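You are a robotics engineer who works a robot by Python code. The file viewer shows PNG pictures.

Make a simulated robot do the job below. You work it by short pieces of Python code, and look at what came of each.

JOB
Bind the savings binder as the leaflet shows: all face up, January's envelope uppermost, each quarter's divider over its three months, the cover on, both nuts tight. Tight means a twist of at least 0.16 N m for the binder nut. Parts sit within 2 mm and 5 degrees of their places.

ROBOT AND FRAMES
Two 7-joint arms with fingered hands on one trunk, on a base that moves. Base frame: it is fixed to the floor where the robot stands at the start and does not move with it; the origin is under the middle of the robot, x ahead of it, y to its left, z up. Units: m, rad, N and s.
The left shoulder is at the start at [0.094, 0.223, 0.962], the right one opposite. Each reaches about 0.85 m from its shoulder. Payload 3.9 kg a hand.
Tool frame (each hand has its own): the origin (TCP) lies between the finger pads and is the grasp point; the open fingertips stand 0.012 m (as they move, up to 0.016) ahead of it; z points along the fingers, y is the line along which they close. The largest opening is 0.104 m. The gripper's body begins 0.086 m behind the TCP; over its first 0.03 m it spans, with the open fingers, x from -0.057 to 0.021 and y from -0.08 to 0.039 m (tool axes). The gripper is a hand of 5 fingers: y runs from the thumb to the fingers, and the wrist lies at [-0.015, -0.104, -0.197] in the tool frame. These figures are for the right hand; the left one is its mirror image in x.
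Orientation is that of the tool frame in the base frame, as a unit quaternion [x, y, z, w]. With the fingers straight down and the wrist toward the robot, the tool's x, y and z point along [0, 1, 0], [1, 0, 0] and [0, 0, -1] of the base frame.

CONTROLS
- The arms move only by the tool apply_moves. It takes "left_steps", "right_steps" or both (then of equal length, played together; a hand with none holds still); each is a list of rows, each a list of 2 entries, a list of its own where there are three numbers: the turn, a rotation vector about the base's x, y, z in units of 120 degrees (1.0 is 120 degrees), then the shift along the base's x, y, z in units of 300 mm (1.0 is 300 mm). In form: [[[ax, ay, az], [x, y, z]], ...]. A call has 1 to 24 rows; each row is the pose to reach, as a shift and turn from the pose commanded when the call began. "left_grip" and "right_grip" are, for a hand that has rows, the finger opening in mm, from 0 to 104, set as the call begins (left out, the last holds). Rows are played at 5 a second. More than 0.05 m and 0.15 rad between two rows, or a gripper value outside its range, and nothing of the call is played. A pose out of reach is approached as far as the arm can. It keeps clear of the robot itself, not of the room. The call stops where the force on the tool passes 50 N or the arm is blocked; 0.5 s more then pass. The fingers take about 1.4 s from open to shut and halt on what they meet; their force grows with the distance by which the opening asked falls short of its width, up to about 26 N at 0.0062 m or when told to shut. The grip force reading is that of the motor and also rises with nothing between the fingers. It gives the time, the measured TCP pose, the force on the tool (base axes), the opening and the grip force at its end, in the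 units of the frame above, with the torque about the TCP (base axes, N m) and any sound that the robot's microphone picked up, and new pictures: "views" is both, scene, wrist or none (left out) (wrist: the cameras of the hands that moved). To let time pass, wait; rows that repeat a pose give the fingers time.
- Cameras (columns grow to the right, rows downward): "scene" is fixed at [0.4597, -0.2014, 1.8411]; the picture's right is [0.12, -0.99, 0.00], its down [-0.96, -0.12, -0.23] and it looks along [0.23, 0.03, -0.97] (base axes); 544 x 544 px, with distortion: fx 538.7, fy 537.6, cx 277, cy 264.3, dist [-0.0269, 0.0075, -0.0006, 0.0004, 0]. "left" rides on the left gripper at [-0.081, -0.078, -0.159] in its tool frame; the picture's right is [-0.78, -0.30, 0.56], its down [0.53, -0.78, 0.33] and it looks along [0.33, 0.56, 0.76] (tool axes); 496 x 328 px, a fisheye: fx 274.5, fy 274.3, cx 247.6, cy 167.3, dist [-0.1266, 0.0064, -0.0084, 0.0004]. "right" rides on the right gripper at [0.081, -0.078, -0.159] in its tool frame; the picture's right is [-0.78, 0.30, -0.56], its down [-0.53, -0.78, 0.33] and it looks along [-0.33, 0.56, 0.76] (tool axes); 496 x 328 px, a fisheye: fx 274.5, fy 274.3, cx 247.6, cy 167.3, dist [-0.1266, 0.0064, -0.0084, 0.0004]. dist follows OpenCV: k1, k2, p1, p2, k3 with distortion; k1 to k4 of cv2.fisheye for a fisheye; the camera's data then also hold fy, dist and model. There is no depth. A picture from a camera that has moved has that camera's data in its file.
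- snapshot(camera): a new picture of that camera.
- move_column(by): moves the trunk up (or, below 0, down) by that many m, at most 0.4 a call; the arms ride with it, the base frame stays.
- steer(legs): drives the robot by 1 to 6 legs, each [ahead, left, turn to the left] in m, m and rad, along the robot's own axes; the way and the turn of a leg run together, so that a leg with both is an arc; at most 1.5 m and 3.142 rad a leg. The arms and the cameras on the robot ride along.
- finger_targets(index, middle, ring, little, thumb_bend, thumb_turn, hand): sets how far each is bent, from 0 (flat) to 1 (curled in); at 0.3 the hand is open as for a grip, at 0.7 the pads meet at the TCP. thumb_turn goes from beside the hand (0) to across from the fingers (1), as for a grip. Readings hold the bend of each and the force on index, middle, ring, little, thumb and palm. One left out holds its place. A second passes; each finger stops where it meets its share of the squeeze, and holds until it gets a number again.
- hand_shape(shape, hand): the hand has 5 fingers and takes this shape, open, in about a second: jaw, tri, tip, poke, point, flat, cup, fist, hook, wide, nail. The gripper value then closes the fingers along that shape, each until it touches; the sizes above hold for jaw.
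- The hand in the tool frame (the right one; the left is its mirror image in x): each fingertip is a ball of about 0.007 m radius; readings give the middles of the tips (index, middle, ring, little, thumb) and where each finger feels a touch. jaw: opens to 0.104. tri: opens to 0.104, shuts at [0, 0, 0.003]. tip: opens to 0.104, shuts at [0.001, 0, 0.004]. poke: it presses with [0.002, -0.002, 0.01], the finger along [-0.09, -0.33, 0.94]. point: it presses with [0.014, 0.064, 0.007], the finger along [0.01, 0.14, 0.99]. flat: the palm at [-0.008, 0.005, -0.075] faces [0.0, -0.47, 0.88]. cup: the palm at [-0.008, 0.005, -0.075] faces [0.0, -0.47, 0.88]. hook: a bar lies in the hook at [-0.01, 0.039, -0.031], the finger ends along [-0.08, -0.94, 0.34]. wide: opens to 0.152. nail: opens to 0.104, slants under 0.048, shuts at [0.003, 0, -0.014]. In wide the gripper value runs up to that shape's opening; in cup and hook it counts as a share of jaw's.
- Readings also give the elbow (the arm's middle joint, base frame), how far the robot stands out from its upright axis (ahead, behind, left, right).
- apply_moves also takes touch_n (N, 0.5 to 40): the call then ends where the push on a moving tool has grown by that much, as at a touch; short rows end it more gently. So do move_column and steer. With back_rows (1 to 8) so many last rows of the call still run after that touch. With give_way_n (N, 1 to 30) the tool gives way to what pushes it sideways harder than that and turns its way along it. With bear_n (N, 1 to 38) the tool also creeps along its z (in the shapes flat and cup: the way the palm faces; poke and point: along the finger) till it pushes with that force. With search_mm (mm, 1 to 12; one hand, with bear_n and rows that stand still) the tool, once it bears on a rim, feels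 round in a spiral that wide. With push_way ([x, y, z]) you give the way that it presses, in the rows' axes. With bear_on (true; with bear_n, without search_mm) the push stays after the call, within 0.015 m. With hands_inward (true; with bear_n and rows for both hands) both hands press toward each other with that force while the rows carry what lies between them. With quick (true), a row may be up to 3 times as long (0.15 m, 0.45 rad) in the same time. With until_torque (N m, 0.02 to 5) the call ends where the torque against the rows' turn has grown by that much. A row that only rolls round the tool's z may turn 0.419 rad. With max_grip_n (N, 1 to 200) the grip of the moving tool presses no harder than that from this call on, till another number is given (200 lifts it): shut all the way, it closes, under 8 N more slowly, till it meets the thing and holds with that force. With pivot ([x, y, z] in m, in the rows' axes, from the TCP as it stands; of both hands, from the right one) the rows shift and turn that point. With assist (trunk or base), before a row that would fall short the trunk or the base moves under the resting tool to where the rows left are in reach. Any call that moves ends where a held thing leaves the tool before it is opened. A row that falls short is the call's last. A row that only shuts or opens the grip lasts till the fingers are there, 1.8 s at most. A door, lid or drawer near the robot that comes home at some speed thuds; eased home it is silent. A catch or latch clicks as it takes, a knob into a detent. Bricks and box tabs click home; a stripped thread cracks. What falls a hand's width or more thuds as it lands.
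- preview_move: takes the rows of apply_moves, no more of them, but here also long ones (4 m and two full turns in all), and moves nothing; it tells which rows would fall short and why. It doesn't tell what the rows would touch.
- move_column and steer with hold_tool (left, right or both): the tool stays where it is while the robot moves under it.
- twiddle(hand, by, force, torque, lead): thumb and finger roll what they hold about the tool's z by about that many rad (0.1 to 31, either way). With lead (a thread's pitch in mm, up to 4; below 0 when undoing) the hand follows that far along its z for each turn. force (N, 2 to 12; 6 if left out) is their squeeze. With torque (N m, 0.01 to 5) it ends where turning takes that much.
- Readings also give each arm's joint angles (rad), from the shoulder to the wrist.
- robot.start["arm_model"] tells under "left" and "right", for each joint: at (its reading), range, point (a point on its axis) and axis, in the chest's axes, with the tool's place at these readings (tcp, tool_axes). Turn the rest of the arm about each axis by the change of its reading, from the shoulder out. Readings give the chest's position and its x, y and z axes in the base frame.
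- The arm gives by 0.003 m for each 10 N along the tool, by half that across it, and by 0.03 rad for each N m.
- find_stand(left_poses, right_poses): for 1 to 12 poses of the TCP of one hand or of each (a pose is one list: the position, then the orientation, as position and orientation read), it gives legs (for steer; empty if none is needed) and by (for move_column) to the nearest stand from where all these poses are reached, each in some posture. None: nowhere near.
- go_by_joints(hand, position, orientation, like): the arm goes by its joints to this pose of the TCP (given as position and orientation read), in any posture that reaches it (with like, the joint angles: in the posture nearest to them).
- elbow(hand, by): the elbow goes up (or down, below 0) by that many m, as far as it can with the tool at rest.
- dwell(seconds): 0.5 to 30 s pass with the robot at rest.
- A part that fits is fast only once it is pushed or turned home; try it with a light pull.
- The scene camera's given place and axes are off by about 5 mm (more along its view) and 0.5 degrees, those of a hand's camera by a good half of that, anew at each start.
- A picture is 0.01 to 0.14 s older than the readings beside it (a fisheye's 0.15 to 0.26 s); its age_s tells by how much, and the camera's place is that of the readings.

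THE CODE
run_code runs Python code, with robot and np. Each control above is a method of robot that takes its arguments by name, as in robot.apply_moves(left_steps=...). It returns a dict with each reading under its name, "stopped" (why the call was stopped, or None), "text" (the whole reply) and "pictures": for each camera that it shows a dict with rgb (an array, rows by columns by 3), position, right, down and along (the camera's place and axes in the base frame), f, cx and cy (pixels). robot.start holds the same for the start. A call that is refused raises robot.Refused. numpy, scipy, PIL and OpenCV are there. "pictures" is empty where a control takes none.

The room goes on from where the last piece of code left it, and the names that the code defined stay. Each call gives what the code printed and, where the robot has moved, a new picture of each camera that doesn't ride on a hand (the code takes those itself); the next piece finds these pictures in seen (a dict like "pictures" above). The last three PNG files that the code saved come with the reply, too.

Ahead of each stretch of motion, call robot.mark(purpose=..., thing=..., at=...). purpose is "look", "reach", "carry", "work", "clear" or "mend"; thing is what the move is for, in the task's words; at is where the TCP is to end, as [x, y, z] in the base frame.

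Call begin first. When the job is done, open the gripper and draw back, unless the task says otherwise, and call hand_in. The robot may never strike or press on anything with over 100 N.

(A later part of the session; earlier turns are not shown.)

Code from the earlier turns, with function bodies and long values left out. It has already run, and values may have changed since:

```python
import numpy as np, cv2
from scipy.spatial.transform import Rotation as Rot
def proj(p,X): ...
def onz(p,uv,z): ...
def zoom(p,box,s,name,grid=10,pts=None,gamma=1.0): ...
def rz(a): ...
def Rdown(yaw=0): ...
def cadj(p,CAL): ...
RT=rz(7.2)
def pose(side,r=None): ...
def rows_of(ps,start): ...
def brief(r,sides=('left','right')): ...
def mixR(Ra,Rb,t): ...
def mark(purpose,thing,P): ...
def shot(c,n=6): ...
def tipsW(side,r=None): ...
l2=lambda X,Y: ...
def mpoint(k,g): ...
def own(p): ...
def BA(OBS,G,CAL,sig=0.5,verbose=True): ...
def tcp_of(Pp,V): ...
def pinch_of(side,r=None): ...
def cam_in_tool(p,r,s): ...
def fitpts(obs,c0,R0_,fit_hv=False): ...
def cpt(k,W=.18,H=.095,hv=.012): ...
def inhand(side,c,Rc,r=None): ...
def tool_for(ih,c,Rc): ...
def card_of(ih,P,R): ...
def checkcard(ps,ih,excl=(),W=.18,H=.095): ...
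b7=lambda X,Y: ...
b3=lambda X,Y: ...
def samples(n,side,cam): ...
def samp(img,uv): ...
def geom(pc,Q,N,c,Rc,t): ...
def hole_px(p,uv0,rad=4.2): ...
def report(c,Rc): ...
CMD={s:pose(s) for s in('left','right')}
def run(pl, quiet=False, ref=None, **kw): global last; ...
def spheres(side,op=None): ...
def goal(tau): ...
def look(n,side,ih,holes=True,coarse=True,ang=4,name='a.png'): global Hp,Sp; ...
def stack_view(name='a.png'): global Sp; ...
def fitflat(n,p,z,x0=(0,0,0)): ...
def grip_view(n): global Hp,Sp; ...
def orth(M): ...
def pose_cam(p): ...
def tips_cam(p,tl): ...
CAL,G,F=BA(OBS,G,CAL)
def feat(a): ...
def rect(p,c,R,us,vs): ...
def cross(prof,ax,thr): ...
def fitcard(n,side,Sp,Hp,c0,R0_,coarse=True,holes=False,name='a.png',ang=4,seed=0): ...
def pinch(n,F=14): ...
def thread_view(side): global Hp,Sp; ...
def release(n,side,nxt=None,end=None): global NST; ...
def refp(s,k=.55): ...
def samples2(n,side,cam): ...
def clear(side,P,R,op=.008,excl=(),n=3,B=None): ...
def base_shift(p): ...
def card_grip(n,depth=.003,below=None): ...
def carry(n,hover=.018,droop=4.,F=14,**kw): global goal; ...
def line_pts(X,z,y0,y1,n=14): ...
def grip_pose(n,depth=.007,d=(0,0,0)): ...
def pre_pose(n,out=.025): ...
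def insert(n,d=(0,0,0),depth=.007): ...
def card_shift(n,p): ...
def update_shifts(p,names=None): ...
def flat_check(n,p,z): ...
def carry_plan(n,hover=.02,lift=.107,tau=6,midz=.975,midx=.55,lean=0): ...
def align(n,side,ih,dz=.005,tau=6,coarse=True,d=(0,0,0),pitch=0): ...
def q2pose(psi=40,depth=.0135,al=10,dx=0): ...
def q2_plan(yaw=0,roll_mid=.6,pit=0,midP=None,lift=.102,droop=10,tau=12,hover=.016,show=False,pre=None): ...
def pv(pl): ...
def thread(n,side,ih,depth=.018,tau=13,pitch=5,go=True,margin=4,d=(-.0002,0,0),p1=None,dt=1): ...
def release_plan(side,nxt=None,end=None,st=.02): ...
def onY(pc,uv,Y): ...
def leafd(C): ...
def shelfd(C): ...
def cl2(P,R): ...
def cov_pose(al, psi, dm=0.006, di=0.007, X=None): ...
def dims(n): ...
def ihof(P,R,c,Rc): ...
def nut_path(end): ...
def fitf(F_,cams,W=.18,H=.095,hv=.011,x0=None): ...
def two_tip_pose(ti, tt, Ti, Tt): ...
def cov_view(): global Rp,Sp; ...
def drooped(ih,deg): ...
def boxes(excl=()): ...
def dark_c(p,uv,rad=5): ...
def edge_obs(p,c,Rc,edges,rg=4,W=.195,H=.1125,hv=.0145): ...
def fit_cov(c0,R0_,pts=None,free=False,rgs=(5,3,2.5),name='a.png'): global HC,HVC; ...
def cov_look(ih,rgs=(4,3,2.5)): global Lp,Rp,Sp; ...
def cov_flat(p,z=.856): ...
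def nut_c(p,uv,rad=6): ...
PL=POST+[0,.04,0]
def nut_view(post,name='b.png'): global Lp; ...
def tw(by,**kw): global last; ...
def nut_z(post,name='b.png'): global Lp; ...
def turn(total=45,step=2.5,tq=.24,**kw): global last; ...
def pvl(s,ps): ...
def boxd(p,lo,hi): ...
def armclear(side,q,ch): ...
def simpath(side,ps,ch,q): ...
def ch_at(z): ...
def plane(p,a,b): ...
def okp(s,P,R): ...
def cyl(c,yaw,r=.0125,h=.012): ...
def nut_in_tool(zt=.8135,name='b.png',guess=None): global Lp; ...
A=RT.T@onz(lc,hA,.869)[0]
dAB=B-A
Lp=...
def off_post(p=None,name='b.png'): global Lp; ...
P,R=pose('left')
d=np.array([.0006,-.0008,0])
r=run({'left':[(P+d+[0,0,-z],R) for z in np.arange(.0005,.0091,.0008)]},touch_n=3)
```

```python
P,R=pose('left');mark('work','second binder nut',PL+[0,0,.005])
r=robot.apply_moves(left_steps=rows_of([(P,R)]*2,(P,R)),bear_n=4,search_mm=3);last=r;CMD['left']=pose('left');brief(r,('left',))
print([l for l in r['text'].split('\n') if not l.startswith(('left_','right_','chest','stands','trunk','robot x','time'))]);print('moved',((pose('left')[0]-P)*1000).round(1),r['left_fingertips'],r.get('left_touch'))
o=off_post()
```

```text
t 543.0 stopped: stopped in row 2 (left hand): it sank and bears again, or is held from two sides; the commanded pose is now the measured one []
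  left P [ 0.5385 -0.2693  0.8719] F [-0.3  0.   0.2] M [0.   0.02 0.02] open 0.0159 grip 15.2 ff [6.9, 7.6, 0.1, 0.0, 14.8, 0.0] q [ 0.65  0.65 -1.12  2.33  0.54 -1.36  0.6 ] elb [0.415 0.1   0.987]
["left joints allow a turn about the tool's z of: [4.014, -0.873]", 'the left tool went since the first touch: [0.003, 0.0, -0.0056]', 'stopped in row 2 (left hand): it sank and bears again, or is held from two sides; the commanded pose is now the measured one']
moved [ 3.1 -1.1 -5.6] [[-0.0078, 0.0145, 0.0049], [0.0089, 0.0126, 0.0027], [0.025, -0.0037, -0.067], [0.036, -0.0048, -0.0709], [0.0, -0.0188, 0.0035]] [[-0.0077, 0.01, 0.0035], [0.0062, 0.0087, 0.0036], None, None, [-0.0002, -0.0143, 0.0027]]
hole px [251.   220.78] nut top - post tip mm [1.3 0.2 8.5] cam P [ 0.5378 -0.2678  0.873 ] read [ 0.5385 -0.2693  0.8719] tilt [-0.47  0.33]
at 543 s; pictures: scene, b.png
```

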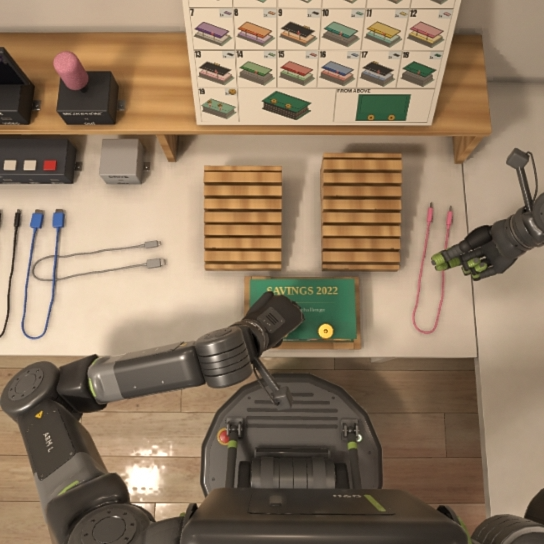

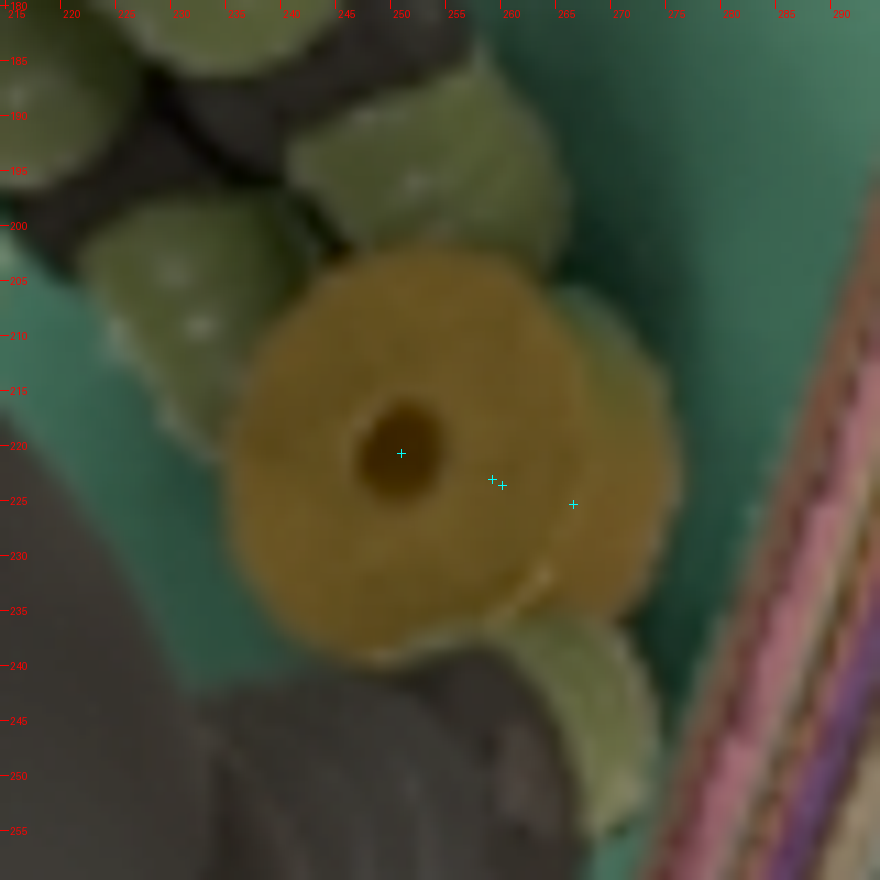

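```python
P,R=pose('left');Rt=Rdown(-45);d=np.array([-.0012,.0003,0])
r=run({'left':[(P,R)]*3+[(P+d*.3+[0,0,.004],R),(P+d*.8+[0,0,.012],Rt),(P+d+[0,0,.019],Rt)]},left_grip=38)
r=robot.hand_shape(shape='tip',hand='left');last=r;brief(r,('left',))
def nut_on(name='b.png',zt=.8745):
    global Lp
    Lp=shot('left',10);plc=cadj(Lp,CAL);Pc_,Rc_=pose_cam(Lp)
    hA=nut_c(Lp,proj(plc,(RT@A)[None])[0],5);A2=RT.T@onz(plc,hA,.869)[0];B2=A2+dAB+[.001,0,0]
    uv=nut_c(Lp,proj(plc,(RT@np.r_[B2[:2],zt])[None])[0],7);uv=nut_c(Lp,uv,6)
    zs=np.arange(.855,.89,.0001);pr=proj(plc,np.c_[np.tile(B2[:2],(len(zs),1)),zs]@RT.T);i=np.argmin(np.linalg.norm(pr-uv,axis=1))
    X=RT.T@onz(plc,uv,zt)[0]
    print('hole px',uv.round(2),'top z',zs[i].round(4),'miss',(uv-pr[i]).round(1),'nut-TCP mm',((X-Pc_)*1000).round(1),'in tool',(Rc_.T@(X-Pc_)*1000).round(1),'cam P',Pc_.round(4),'hA',hA.round(2))
    zoom(Lp,(210,175,305,270),9,name,grid=5,gamma=.7,pts=[uv]);return X-Pc_,zs[i]
o,z=nut_on()
```

```text
t 545.6 stopped: None []
  left P [ 0.5365 -0.2693  0.8912] F [0.1 0.4 0.2] M [-0.02 -0.02 -0.01] open 0.0371 grip 0.0 ff [0.0, 0.1, 0.0, 0.0, 0.0, 0.0] q [ 0.68  0.65 -1.09  2.37  0.57 -1.4   0.61] elb [0.419 0.099 0.993]
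   vs target mm [-0.8 -0.2  0.3] vs tracked [-0.8 -0.2  0.3] [-0.22 -0.07  0.01]
t 546.5 stopped: None []
  left P [ 0.5367 -0.2691  0.891 ] F [-0.1 -0.1  0.2] M [ 0.    0.01 -0.03] open 0.0987 grip 0.0 ff [0.0, 0.0, 0.0, 0.0, 0.1, 0.1] q [ 0.68  0.65 -1.09  2.37  0.57 -1.4   0.61] elb [0.419 0.099 0.993]
hole px [263.75 224.25] top z 0.8749 miss [-0.1  0.2] nut-TCP mm [ -0.4  -1.  -16.8] in tool [-0.9  0.5 16.8] cam P [ 0.536  -0.2663  0.8913] hA [300.13 127.8 ]
at 546 s; pictures: scene, b.png
```

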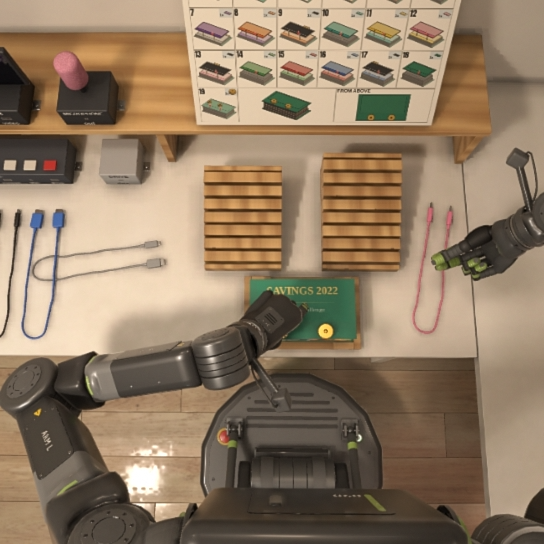

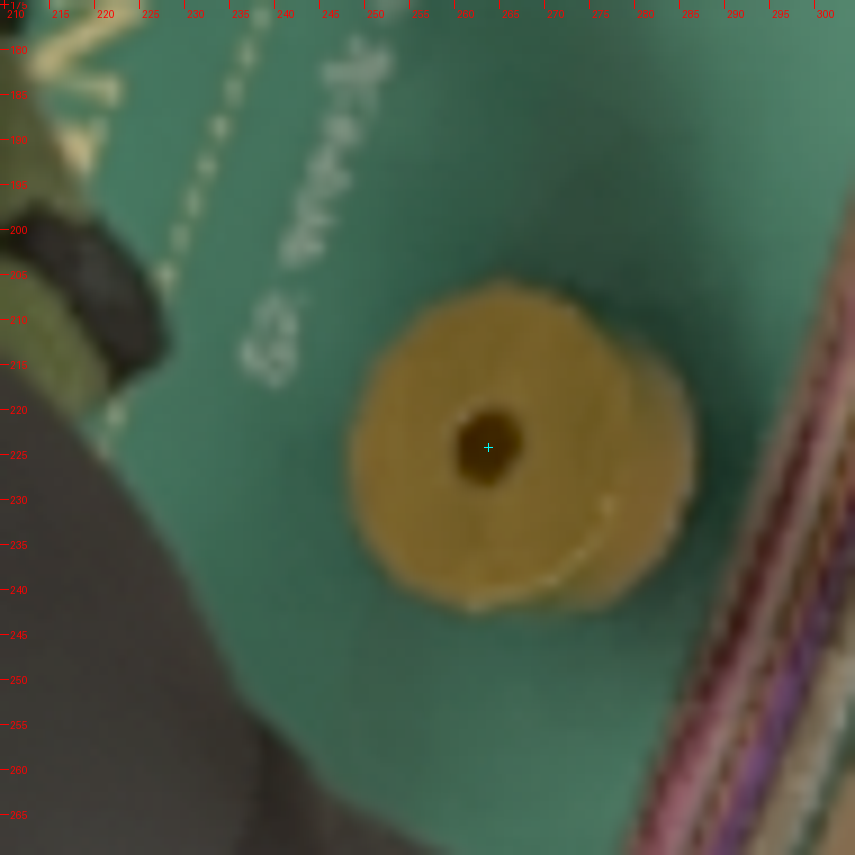

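```python
P,R=pose('left');d=np.array([o[0],o[1],0]);dz=.8913-.8738
mark('work','second binder nut',[.5365,-.269,.8695])
r=run({'left':[(P,R),(P+d*.3,R)]+[(P+d*k-[0,0,dz*kz],R) for k,kz in ((.7,.15),(1,.45),(1,.75),(1,.92),(1,1))]},left_grip=34,max_grip_n=12,touch_n=3);print(r['left_fingertips'])
o,z=nut_on()
```

```text
t 549.8 stopped: None []
  left P [ 0.5371 -0.2698  0.8745] F [-0.5  0.3 -0.3] M [-0.02  0.01  0.  ] open 0.0348 grip 0.0 ff [0.1, 0.0, 0.0, 0.0, 0.0, 0.0] q [ 0.65  0.65 -1.11  2.34  0.53 -1.35  0.6 ] elb [0.408 0.103 0.99 ]
   vs target mm [0.8 0.3 1. ] vs tracked [0.2 0.2 1.1] [-0.11 -0.04  0.01]
[[0.0009, 0.0244, 0.0034], [0.0091, -0.0041, -0.0472], [0.0255, -0.0066, -0.0546], [0.0358, -0.0081, -0.0612], [0.0006, -0.0253, 0.0029]]
hole px [250.44 221.19] top z 0.8749 miss [ 0.1 -0.3] nut-TCP mm [-0.7 -0.1  1. ] in tool [-0.6 -0.4 -1. ] cam P [ 0.5361 -0.2693  0.8735] hA [290.25 118.49]
at 550 s; pictures: scene, b.png
```

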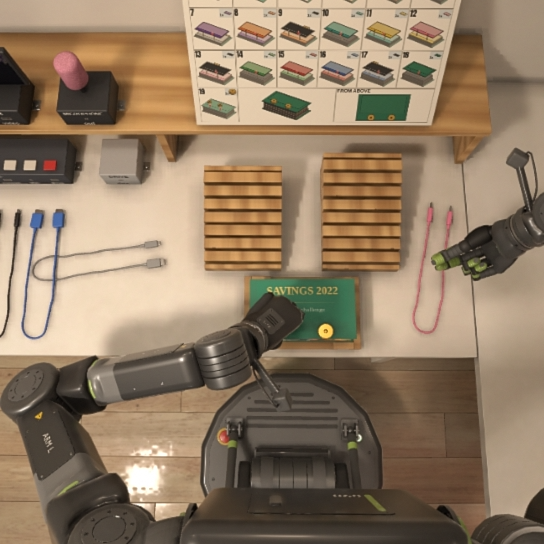

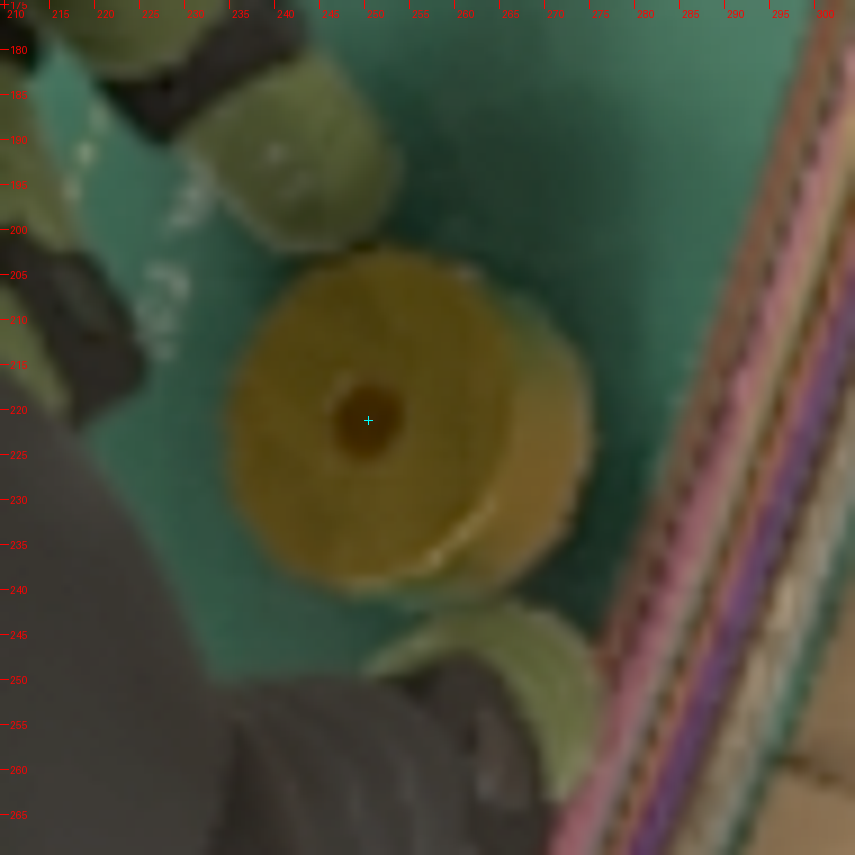

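```python
r=tw(12,lead=1.1)
o,z=nut_on(zt=.873)
```

```text
t 588.5 stopped: None []
  left P [ 0.5375 -0.2694  0.8731] F [ 0.5 -0.1  0.6] M [-0.02  0.02 -0.02] open 0.0317 grip 0.0 ff [0.0, 0.0, 0.1, 0.1, 0.1, 0.1] q [ 0.64  0.65 -1.12  2.34  0.52 -1.35  0.6 ] elb [0.407 0.1   0.987]
['fingers rolled: 11.973', 'strokes: 18']
moved mm [ 0.4  0.5 -1.4] [-0.0002, 0.0214, 0.0042] [0.0013, -0.0244, 0.0029]
hole px [250.55 221.8 ] top z 0.873 miss [ 0.1 -0.5] nut-TCP mm [-1.5  0.2  1.7] in tool [-0.9 -1.2 -1.7] cam P [ 0.5369 -0.2685  0.8713] hA [289.5  117.85]
at 588 s; pictures: scene, b.png
```

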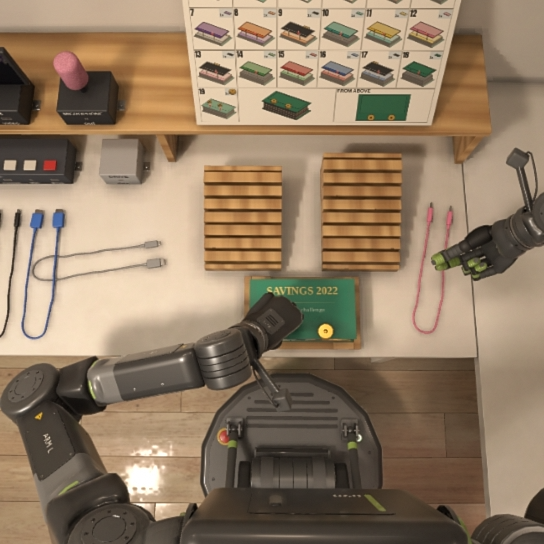

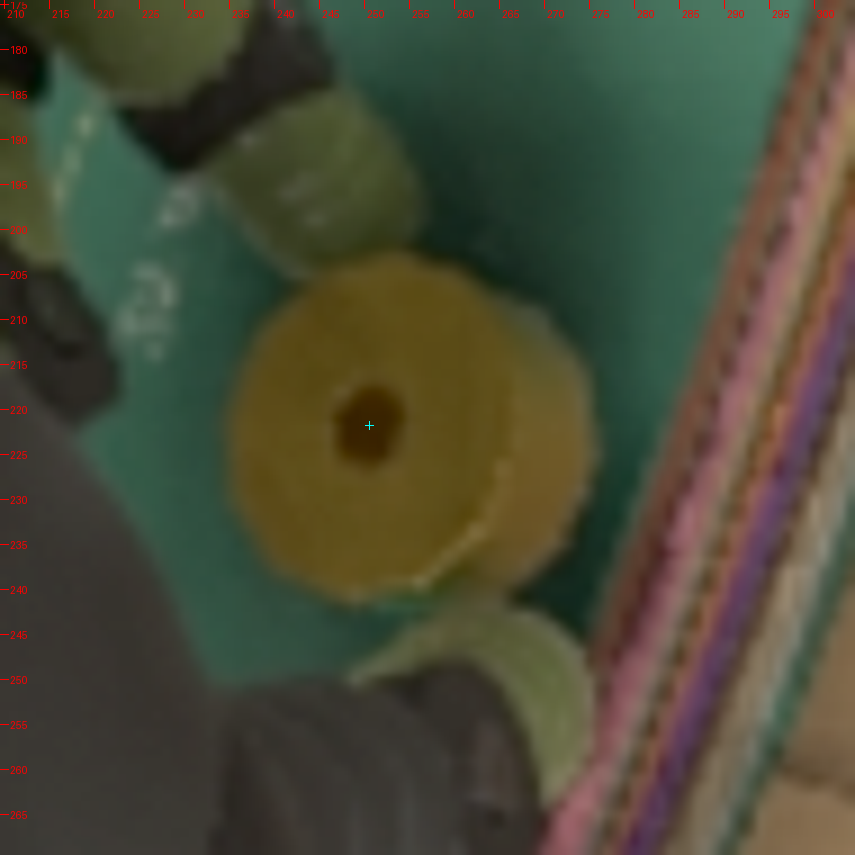

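```python
r=tw(18,lead=.8,torque=.05)
o,z=nut_on(zt=.8695)
```

```text
t 623.0 stopped: the twist at the wrist rose to the torque asked for []
  left P [ 0.5369 -0.2698  0.8706] F [0.1 0.2 0.1] M [0.01 0.03 0.01] open 0.0294 grip 0.1 ff [0.1, 0.0, 0.1, 0.1, 0.0, 0.0] q [ 0.64  0.65 -1.12  2.33  0.52 -1.34  0.6 ] elb [0.407 0.1   0.987]
['fingers rolled: 10.559', 'strokes: 16', 'stopped: the twist at the wrist rose to the torque asked for']
moved mm [-0.6 -0.4 -2.5] [-0.0055, 0.02, 0.0042] [0.0048, -0.0232, 0.0027]
hole px [250.94 222.08] top z 0.871 miss [ 0.3 -0.9] nut-TCP mm [-0.7  0.4  0.1] in tool [-0.2 -0.8 -0.1] cam P [ 0.5356 -0.2689  0.8694] hA [288.6  117.14]
at 623 s; pictures: scene, b.png
```

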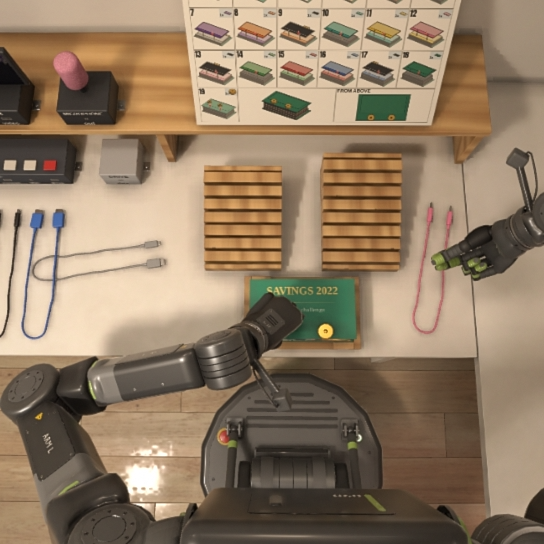

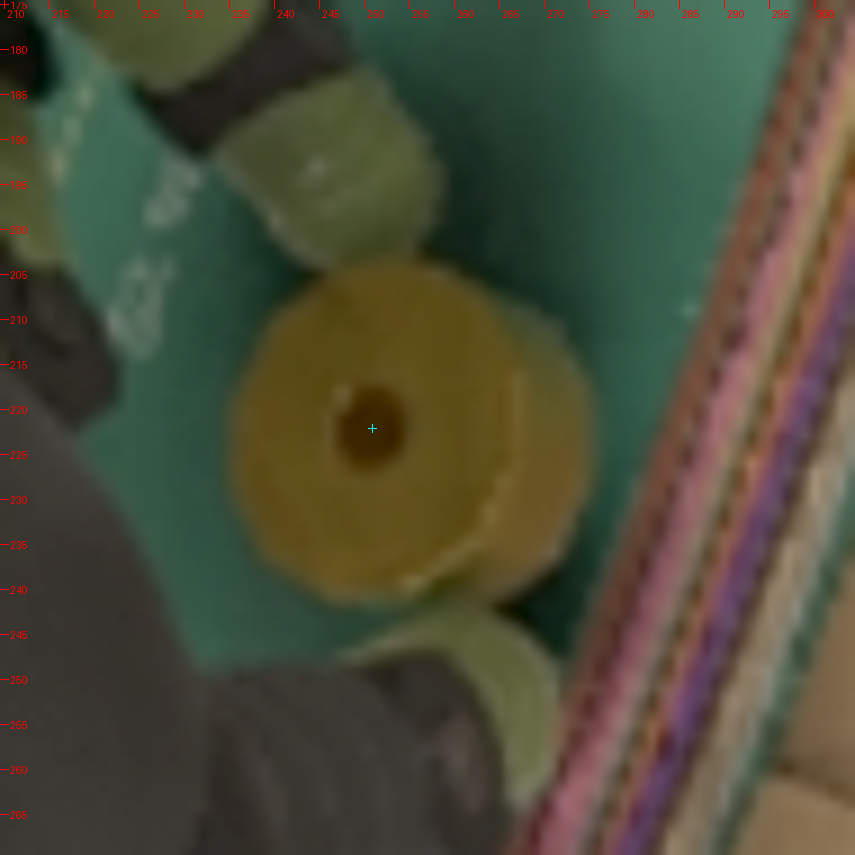

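```python
P,R=pose('left')
r=run({'left':[(P,R),(P+[0,0,.004],R),(P+[0,0,.012],R),(P+[0,0,.018],R)]},left_grip=36)
r=robot.hand_shape(shape='tri',hand='left');last=r;brief(r,('left',))
o,z=nut_on(zt=.8705)
plc=cadj(Lp,CAL);zoom(Lp,(235,95,325,255),6,'a.png',gamma=.7)
Rp=shot('right',12);zoom(Rp,(125,245,205,295),12,'c.png',gamma=.8)
```

```text
t 624.4 stopped: None []
  left P [ 0.5381 -0.269   0.8873] F [ 0.6 -0.4 -0.2] M [-0.   -0.02 -0.02] open 0.0354 grip 0.0 ff [0.1, 0.0, 0.0, 0.0, 0.1, 0.1] q [ 0.67  0.65 -1.09  2.36  0.56 -1.39  0.61] elb [0.416 0.097 0.99 ]
   vs target mm [ 1.2  0.9 -1.3] vs tracked [ 1.2  0.9 -1.3] [0.  0.  0.1]
t 625.3 stopped: None []
  left P [ 0.538  -0.2692  0.8871] F [-0.7  0.3  0.8] M [ 0.01 -0.01  0.01] open 0.1005 grip 0.1 ff [0.0, 0.1, 0.0, 0.0, 0.1, 0.0] q [ 0.67  0.65 -1.09  2.36  0.56 -1.39  0.61] elb [0.415 0.1   0.992]
hole px [263.79 225.6 ] top z 0.8709 miss [-0.   0.1] nut-TCP mm [ -0.5  -0.1 -17.3] in tool [-0.3 -0.3 17.3] cam P [ 0.5351 -0.268   0.8878] hA [298.02 126.95]
at 625 s; pictures: scene, b.png, a.png, c.png
```

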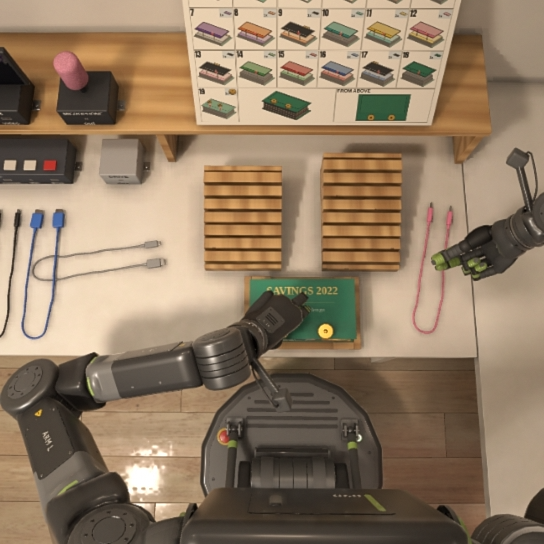

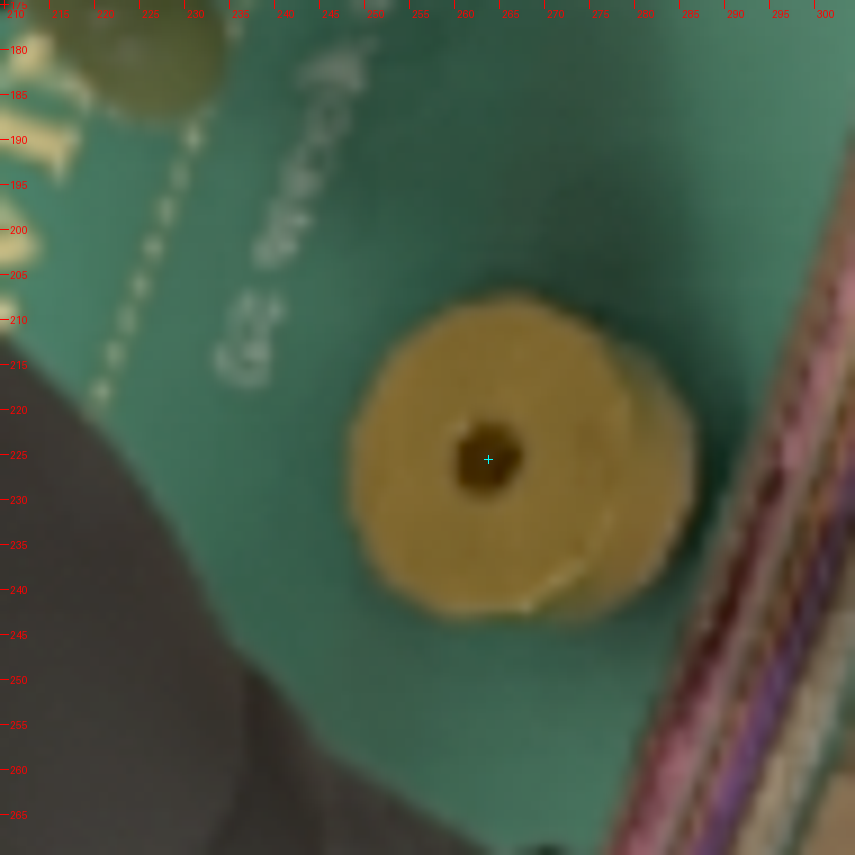

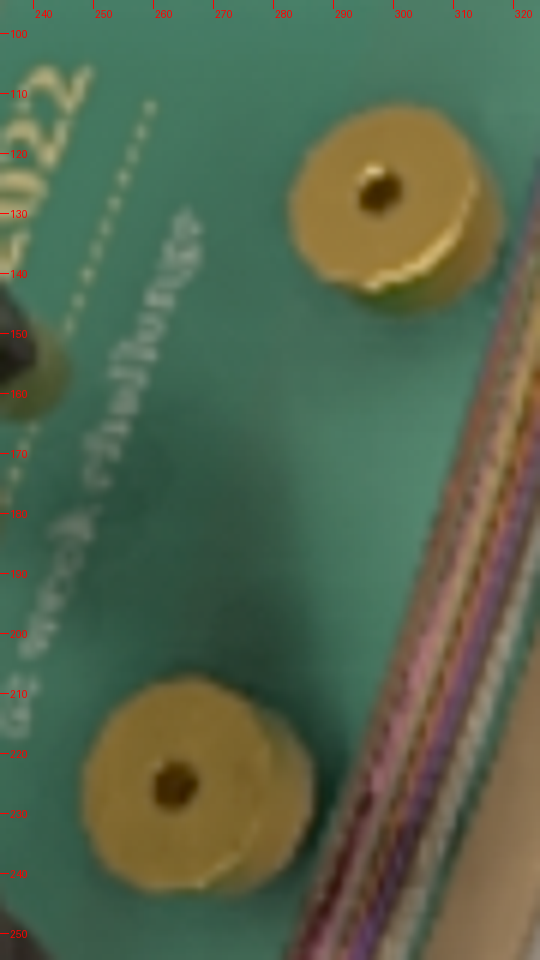

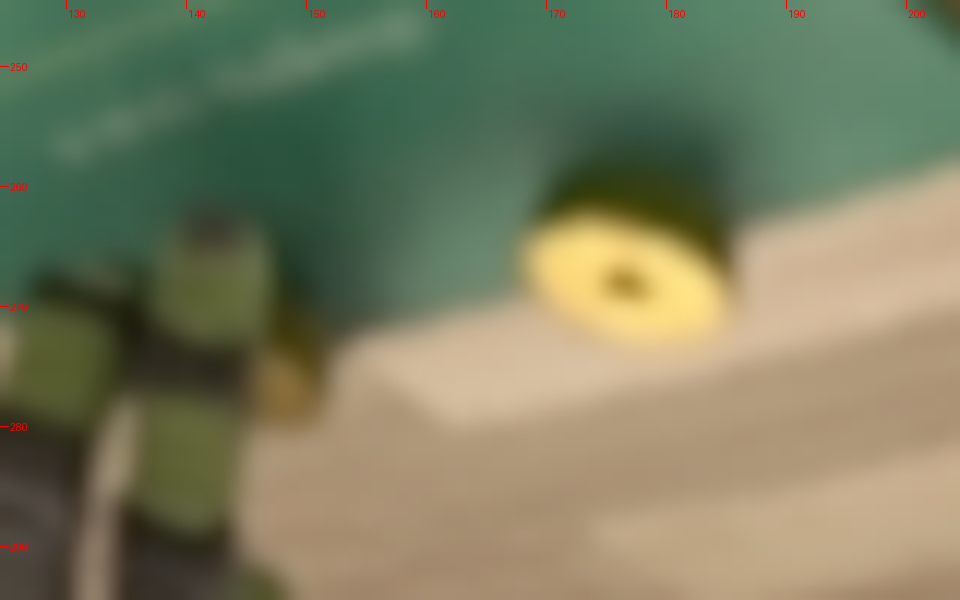

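```python
P,R=pose('left');d=np.array([o[0],o[1],0])-R[:,1]*.0004;dz=.8878-.8702
r=run({'left':[(P,R),(P+d*.3,R)]+[(P+d*k-[0,0,dz*kz],R) for k,kz in ((.7,.15),(1,.45),(1,.75),(1,.92),(1,1))]},left_grip=36,max_grip_n=20,touch_n=3);print(r['left_fingertips'])
o,z=nut_on(zt=.8705)
```

```text
t 628.1 stopped: None []
  left P [ 0.535  -0.2696  0.8702] F [-0.5 -0.  -0.2] M [-0.01 -0.01  0.  ] open 0.0361 grip 0.0 ff [0.1, 0.0, 0.1, 0.0, 0.0, 0.1] q [ 0.63  0.65 -1.12  2.34  0.52 -1.35  0.6 ] elb [0.407 0.101 0.985]
   vs target mm [-2.2 -0.6  0.7] vs tracked [-1.2  0.  -0.8] [ 0.11  0.04 -0.  ]
[[-0.0077, 0.0246, 0.0043], [0.009, 0.0249, 0.0036], [0.0247, -0.0066, -0.0551], [0.0364, -0.0079, -0.0617], [-0.0001, -0.0256, 0.0033]]
hole px [250.5  221.08] top z 0.871 miss [ 0.3 -1. ] nut-TCP mm [ 0.1 -0.2 -0.2] in tool [-0.1  0.2  0.2] cam P [ 0.534  -0.2679  0.8707] hA [287.71 117.21]
at 628 s; pictures: scene, b.png
```

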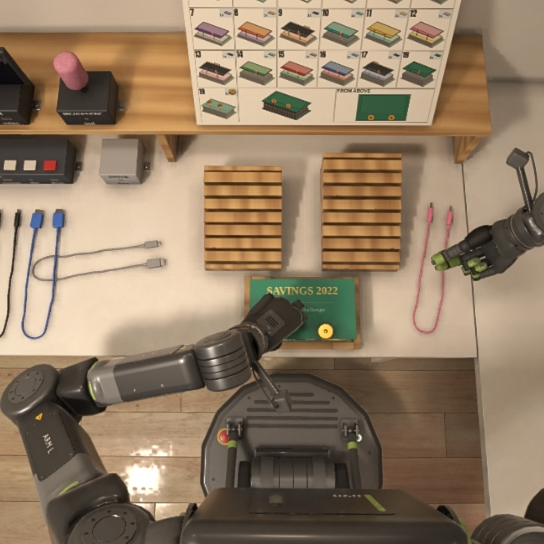

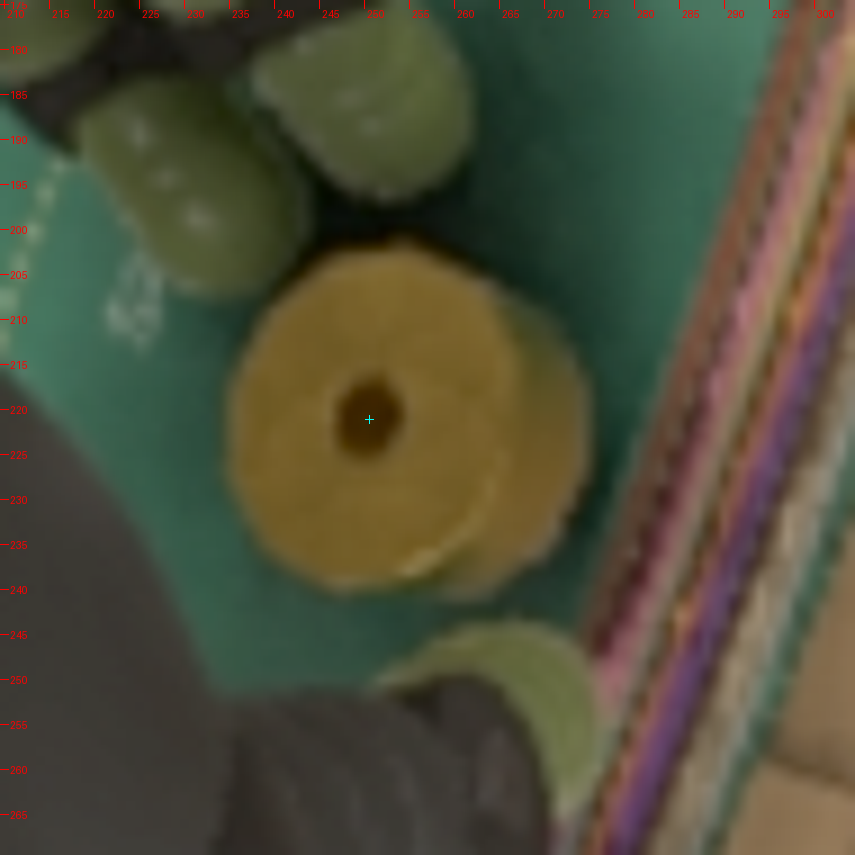

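```python
P,R=pose('left')
r=run({'left':[(P,R)]*5},left_grip=0,max_grip_n=20);print(r['left_fingertips'],r.get('left_touch'))
if r['left_finger forces'][4]>15:
    r=turn(total=60,step=2.5,tq=.24)
o,z=nut_on(zt=.8705)
```

```text
t 630.5 stopped: None []
  left P [ 0.5348 -0.2698  0.8703] F [-1.5 -0.3  0.2] M [-0.01  0.    0.01] open 0.0184 grip 14.1 ff [4.8, 6.5, 0.0, 0.0, 12.1, 0.0] q [ 0.63  0.65 -1.12  2.34  0.52 -1.35  0.6 ] elb [0.407 0.101 0.985]
   vs target mm [-0.2 -0.2  0.1] vs tracked [-1.4 -0.1 -0.7] [0.  0.  0.1]
[[-0.0095, 0.0139, 0.0036], [0.0084, 0.0166, 0.0034], [0.0249, -0.0062, -0.0653], [0.0364, -0.0055, -0.0694], [-0.0003, -0.0179, 0.0031]] [[-0.0073, 0.0099, 0.0038], [0.008, 0.0104, 0.0043], None, None, [0.0014, -0.0128, 0.0035]]
hole px [248.33 221.49] top z 0.8714 miss [ 0.1 -0.1] nut-TCP mm [ 1.7  0.6 -0.2] in tool [1.6 0.8 0.2] cam P [ 0.5337 -0.2681  0.8707] hA [286.16 117.24]
at 631 s; pictures: scene, b.png
```

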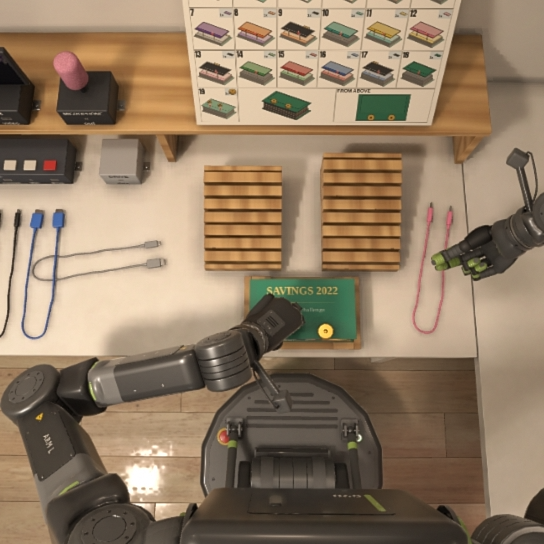

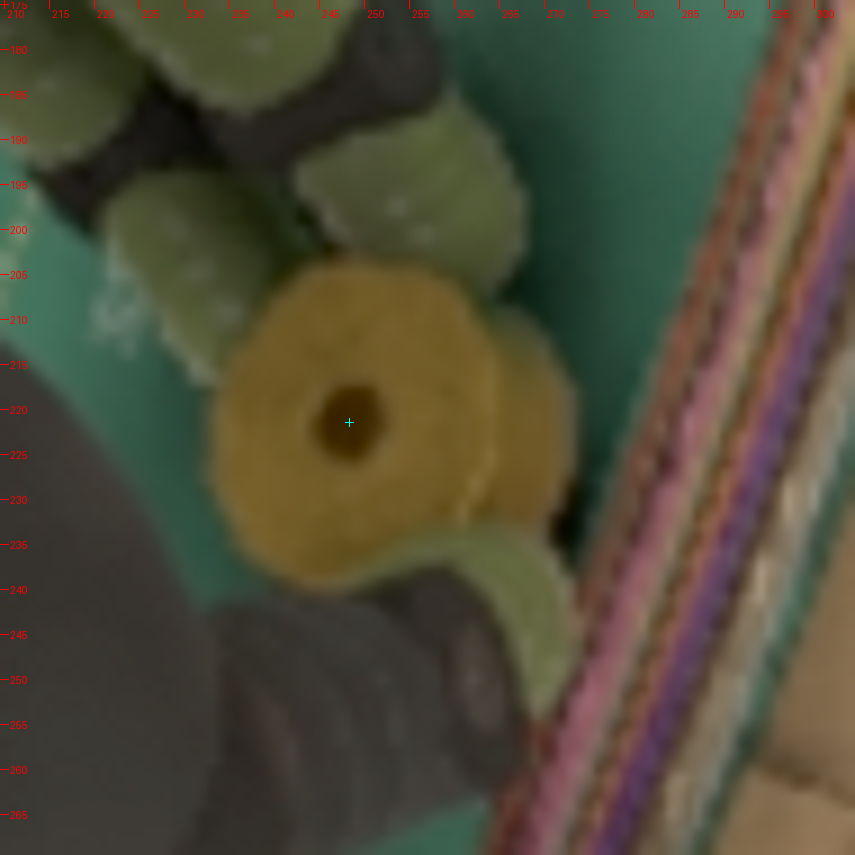

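```python
def turn(total=45,step=2.5,tq=.24,axo=(0,.0005),**kw):
    global last
    P,R=pose('left');ax=P+R@np.r_[axo,0];rows=[]
    for a in np.arange(step,total+.01,step):
        D=rz(-a);rows.append((ax+D@(P-ax),D@R))
    t=pv({'left':rows})
    if 'every' not in t: print(t);return
    r=robot.apply_moves(left_steps=rows_of(rows,(P,R)),until_torque=tq,**kw);last=r;CMD['left']=pose('left');brief(r,('left',))
    print('turned deg',np.degrees(Rot.from_matrix(pose('left')[1]@R.T).as_rotvec()).round(1),'moved',((pose('left')[0]-P)*1000).round(1),r['left_fingertips'][:2],r['left_fingertips'][4],r.get('left_touch'),[l for l in r['text'].split('\n') if not l.startswith(('left_','right_','chest','stands','trunk','robot x','time'))]);return r
r=robot.dwell(seconds=1.0);last=r;brief(r,('left',))
if r['left_finger forces'][4]>15:
    r=turn(total=55,step=2.5,tq=.24,axo=(.0008,.0005))
Lp=shot('left',8);zoom(Lp,(190,130,340,280),6,'b.png',gamma=.7)
```

```text
t 631.5 stopped: None []
  left P [ 0.5348 -0.2698  0.8703] F [-0.  -0.8  0.3] M [0.05 0.03 0.06] open 0.0184 grip 13.6 ff [4.8, 6.3, 0.0, 0.1, 12.3, 0.1] q [ 0.63  0.65 -1.12  2.34  0.52 -1.35  0.6 ] elb [0.407 0.101 0.985]
at 632 s; pictures: scene, b.png
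```

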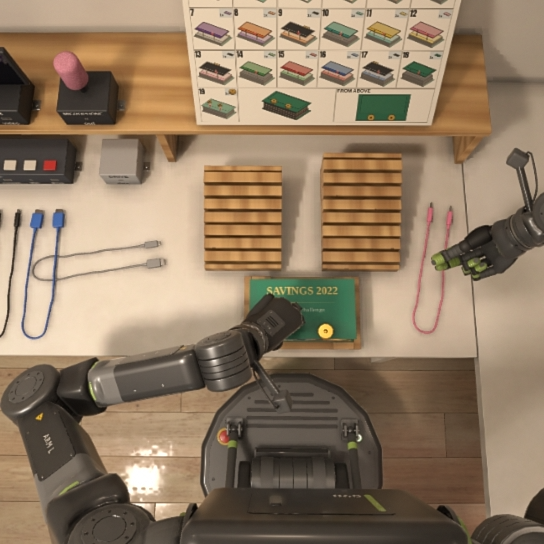

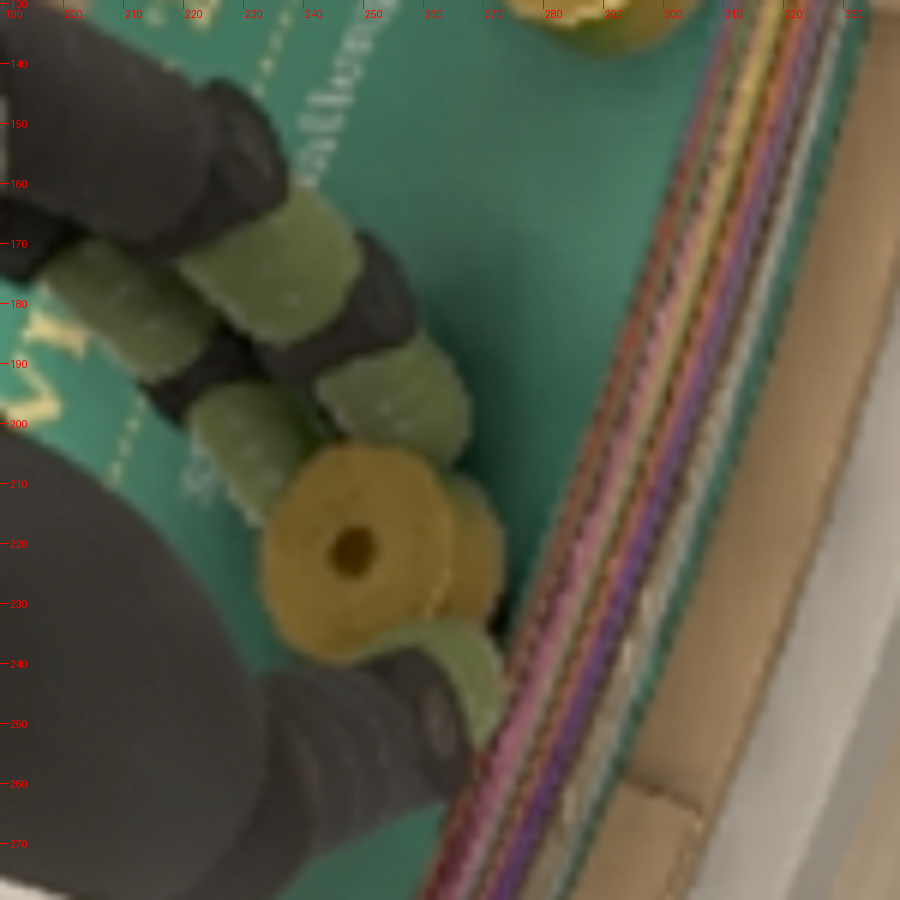

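```python
P,R=pose('left')
r=run({'left':[(P,R)]*4},left_grip=0,max_grip_n=22);print(r['left_fingertips'],r.get('left_touch'))
if r['left_finger forces'][4]>15:
    r=turn(total=55,step=2.5,tq=.24,axo=(.0008,.0005))
Lp=shot('left',8);zoom(Lp,(190,130,340,280),6,'b.png',gamma=.7)
```

```text
t 632.4 stopped: None []
  left P [ 0.5347 -0.2698  0.8704] F [-0.8  0.4  0.5] M [-0.01  0.01 -0.01] open 0.018 grip 15.1 ff [6.1, 6.5, 0.1, 0.1, 13.2, 0.0] q [ 0.63  0.65 -1.12  2.34  0.52 -1.35  0.6 ] elb [0.407 0.101 0.985]
   vs target mm [-0.1 -0.1  0.1] vs tracked [-1.5 -0.2 -0.6] [0.  0.  0.1]
[[-0.0095, 0.0139, 0.0036], [0.0084, 0.0166, 0.0034], [0.0248, -0.0044, -0.0663], [0.037, -0.0054, -0.0695], [-0.0003, -0.0179, 0.0031]] [[-0.0074, 0.0103, 0.0045], [0.008, 0.0112, 0.0034], None, None, [0.0015, -0.0131, 0.0033]]
at 632 s; pictures: scene, b.png
```

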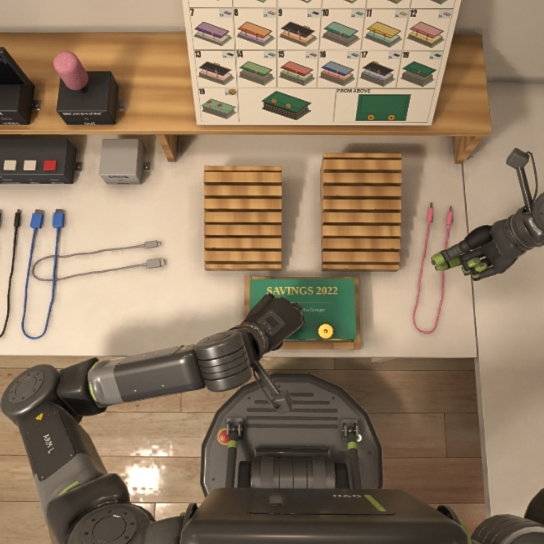

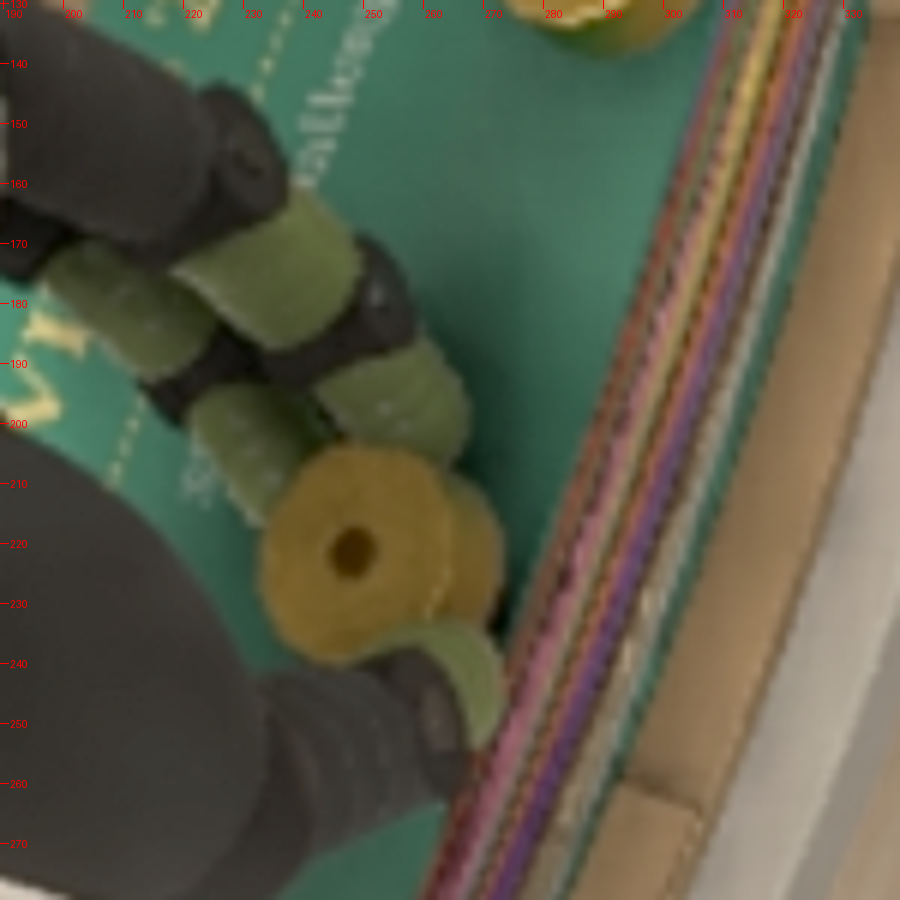

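```python
r=turn(total=55,step=2.5,tq=.24,axo=(.0008,.0005))
Lp=shot('left',8);zoom(Lp,(190,130,340,280),6,'b.png',gamma=.7)
```

```text
t 636.5 stopped: stopped in row 11 (left hand): the torque grew by the amount asked; the commanded pose is now the measured one []
  left P [ 0.5318 -0.2695  0.8706] F [-6.  -0.5  1.2] M [-0.04 -0.02  0.21] open 0.0164 grip 21.6 ff [8.0, 15.4, 0.0, 0.0, 23.7, 0.0] q [ 0.75  0.72 -1.15  2.24  0.89 -1.14  0.15] elb [0.421 0.118 1.012]
turned deg [  0.1   0.4 -23. ] moved [-2.9  0.4  0.2] [[-0.0097, 0.0129, 0.0029], [0.0097, 0.0162, 0.0039]] [-0.0009, -0.0162, 0.0022] [[-0.0065, 0.0111, 0.0028], [0.0075, 0.012, 0.0037], None, None, [0.0011, -0.0127, 0.0023]] ["left joints allow a turn about the tool's z of: [3.665, -1.222]", 'stopped in row 11 (left hand): the torque grew by the amount asked; the commanded pose is now the measured one']
at 636 s; pictures: scene, b.png
```

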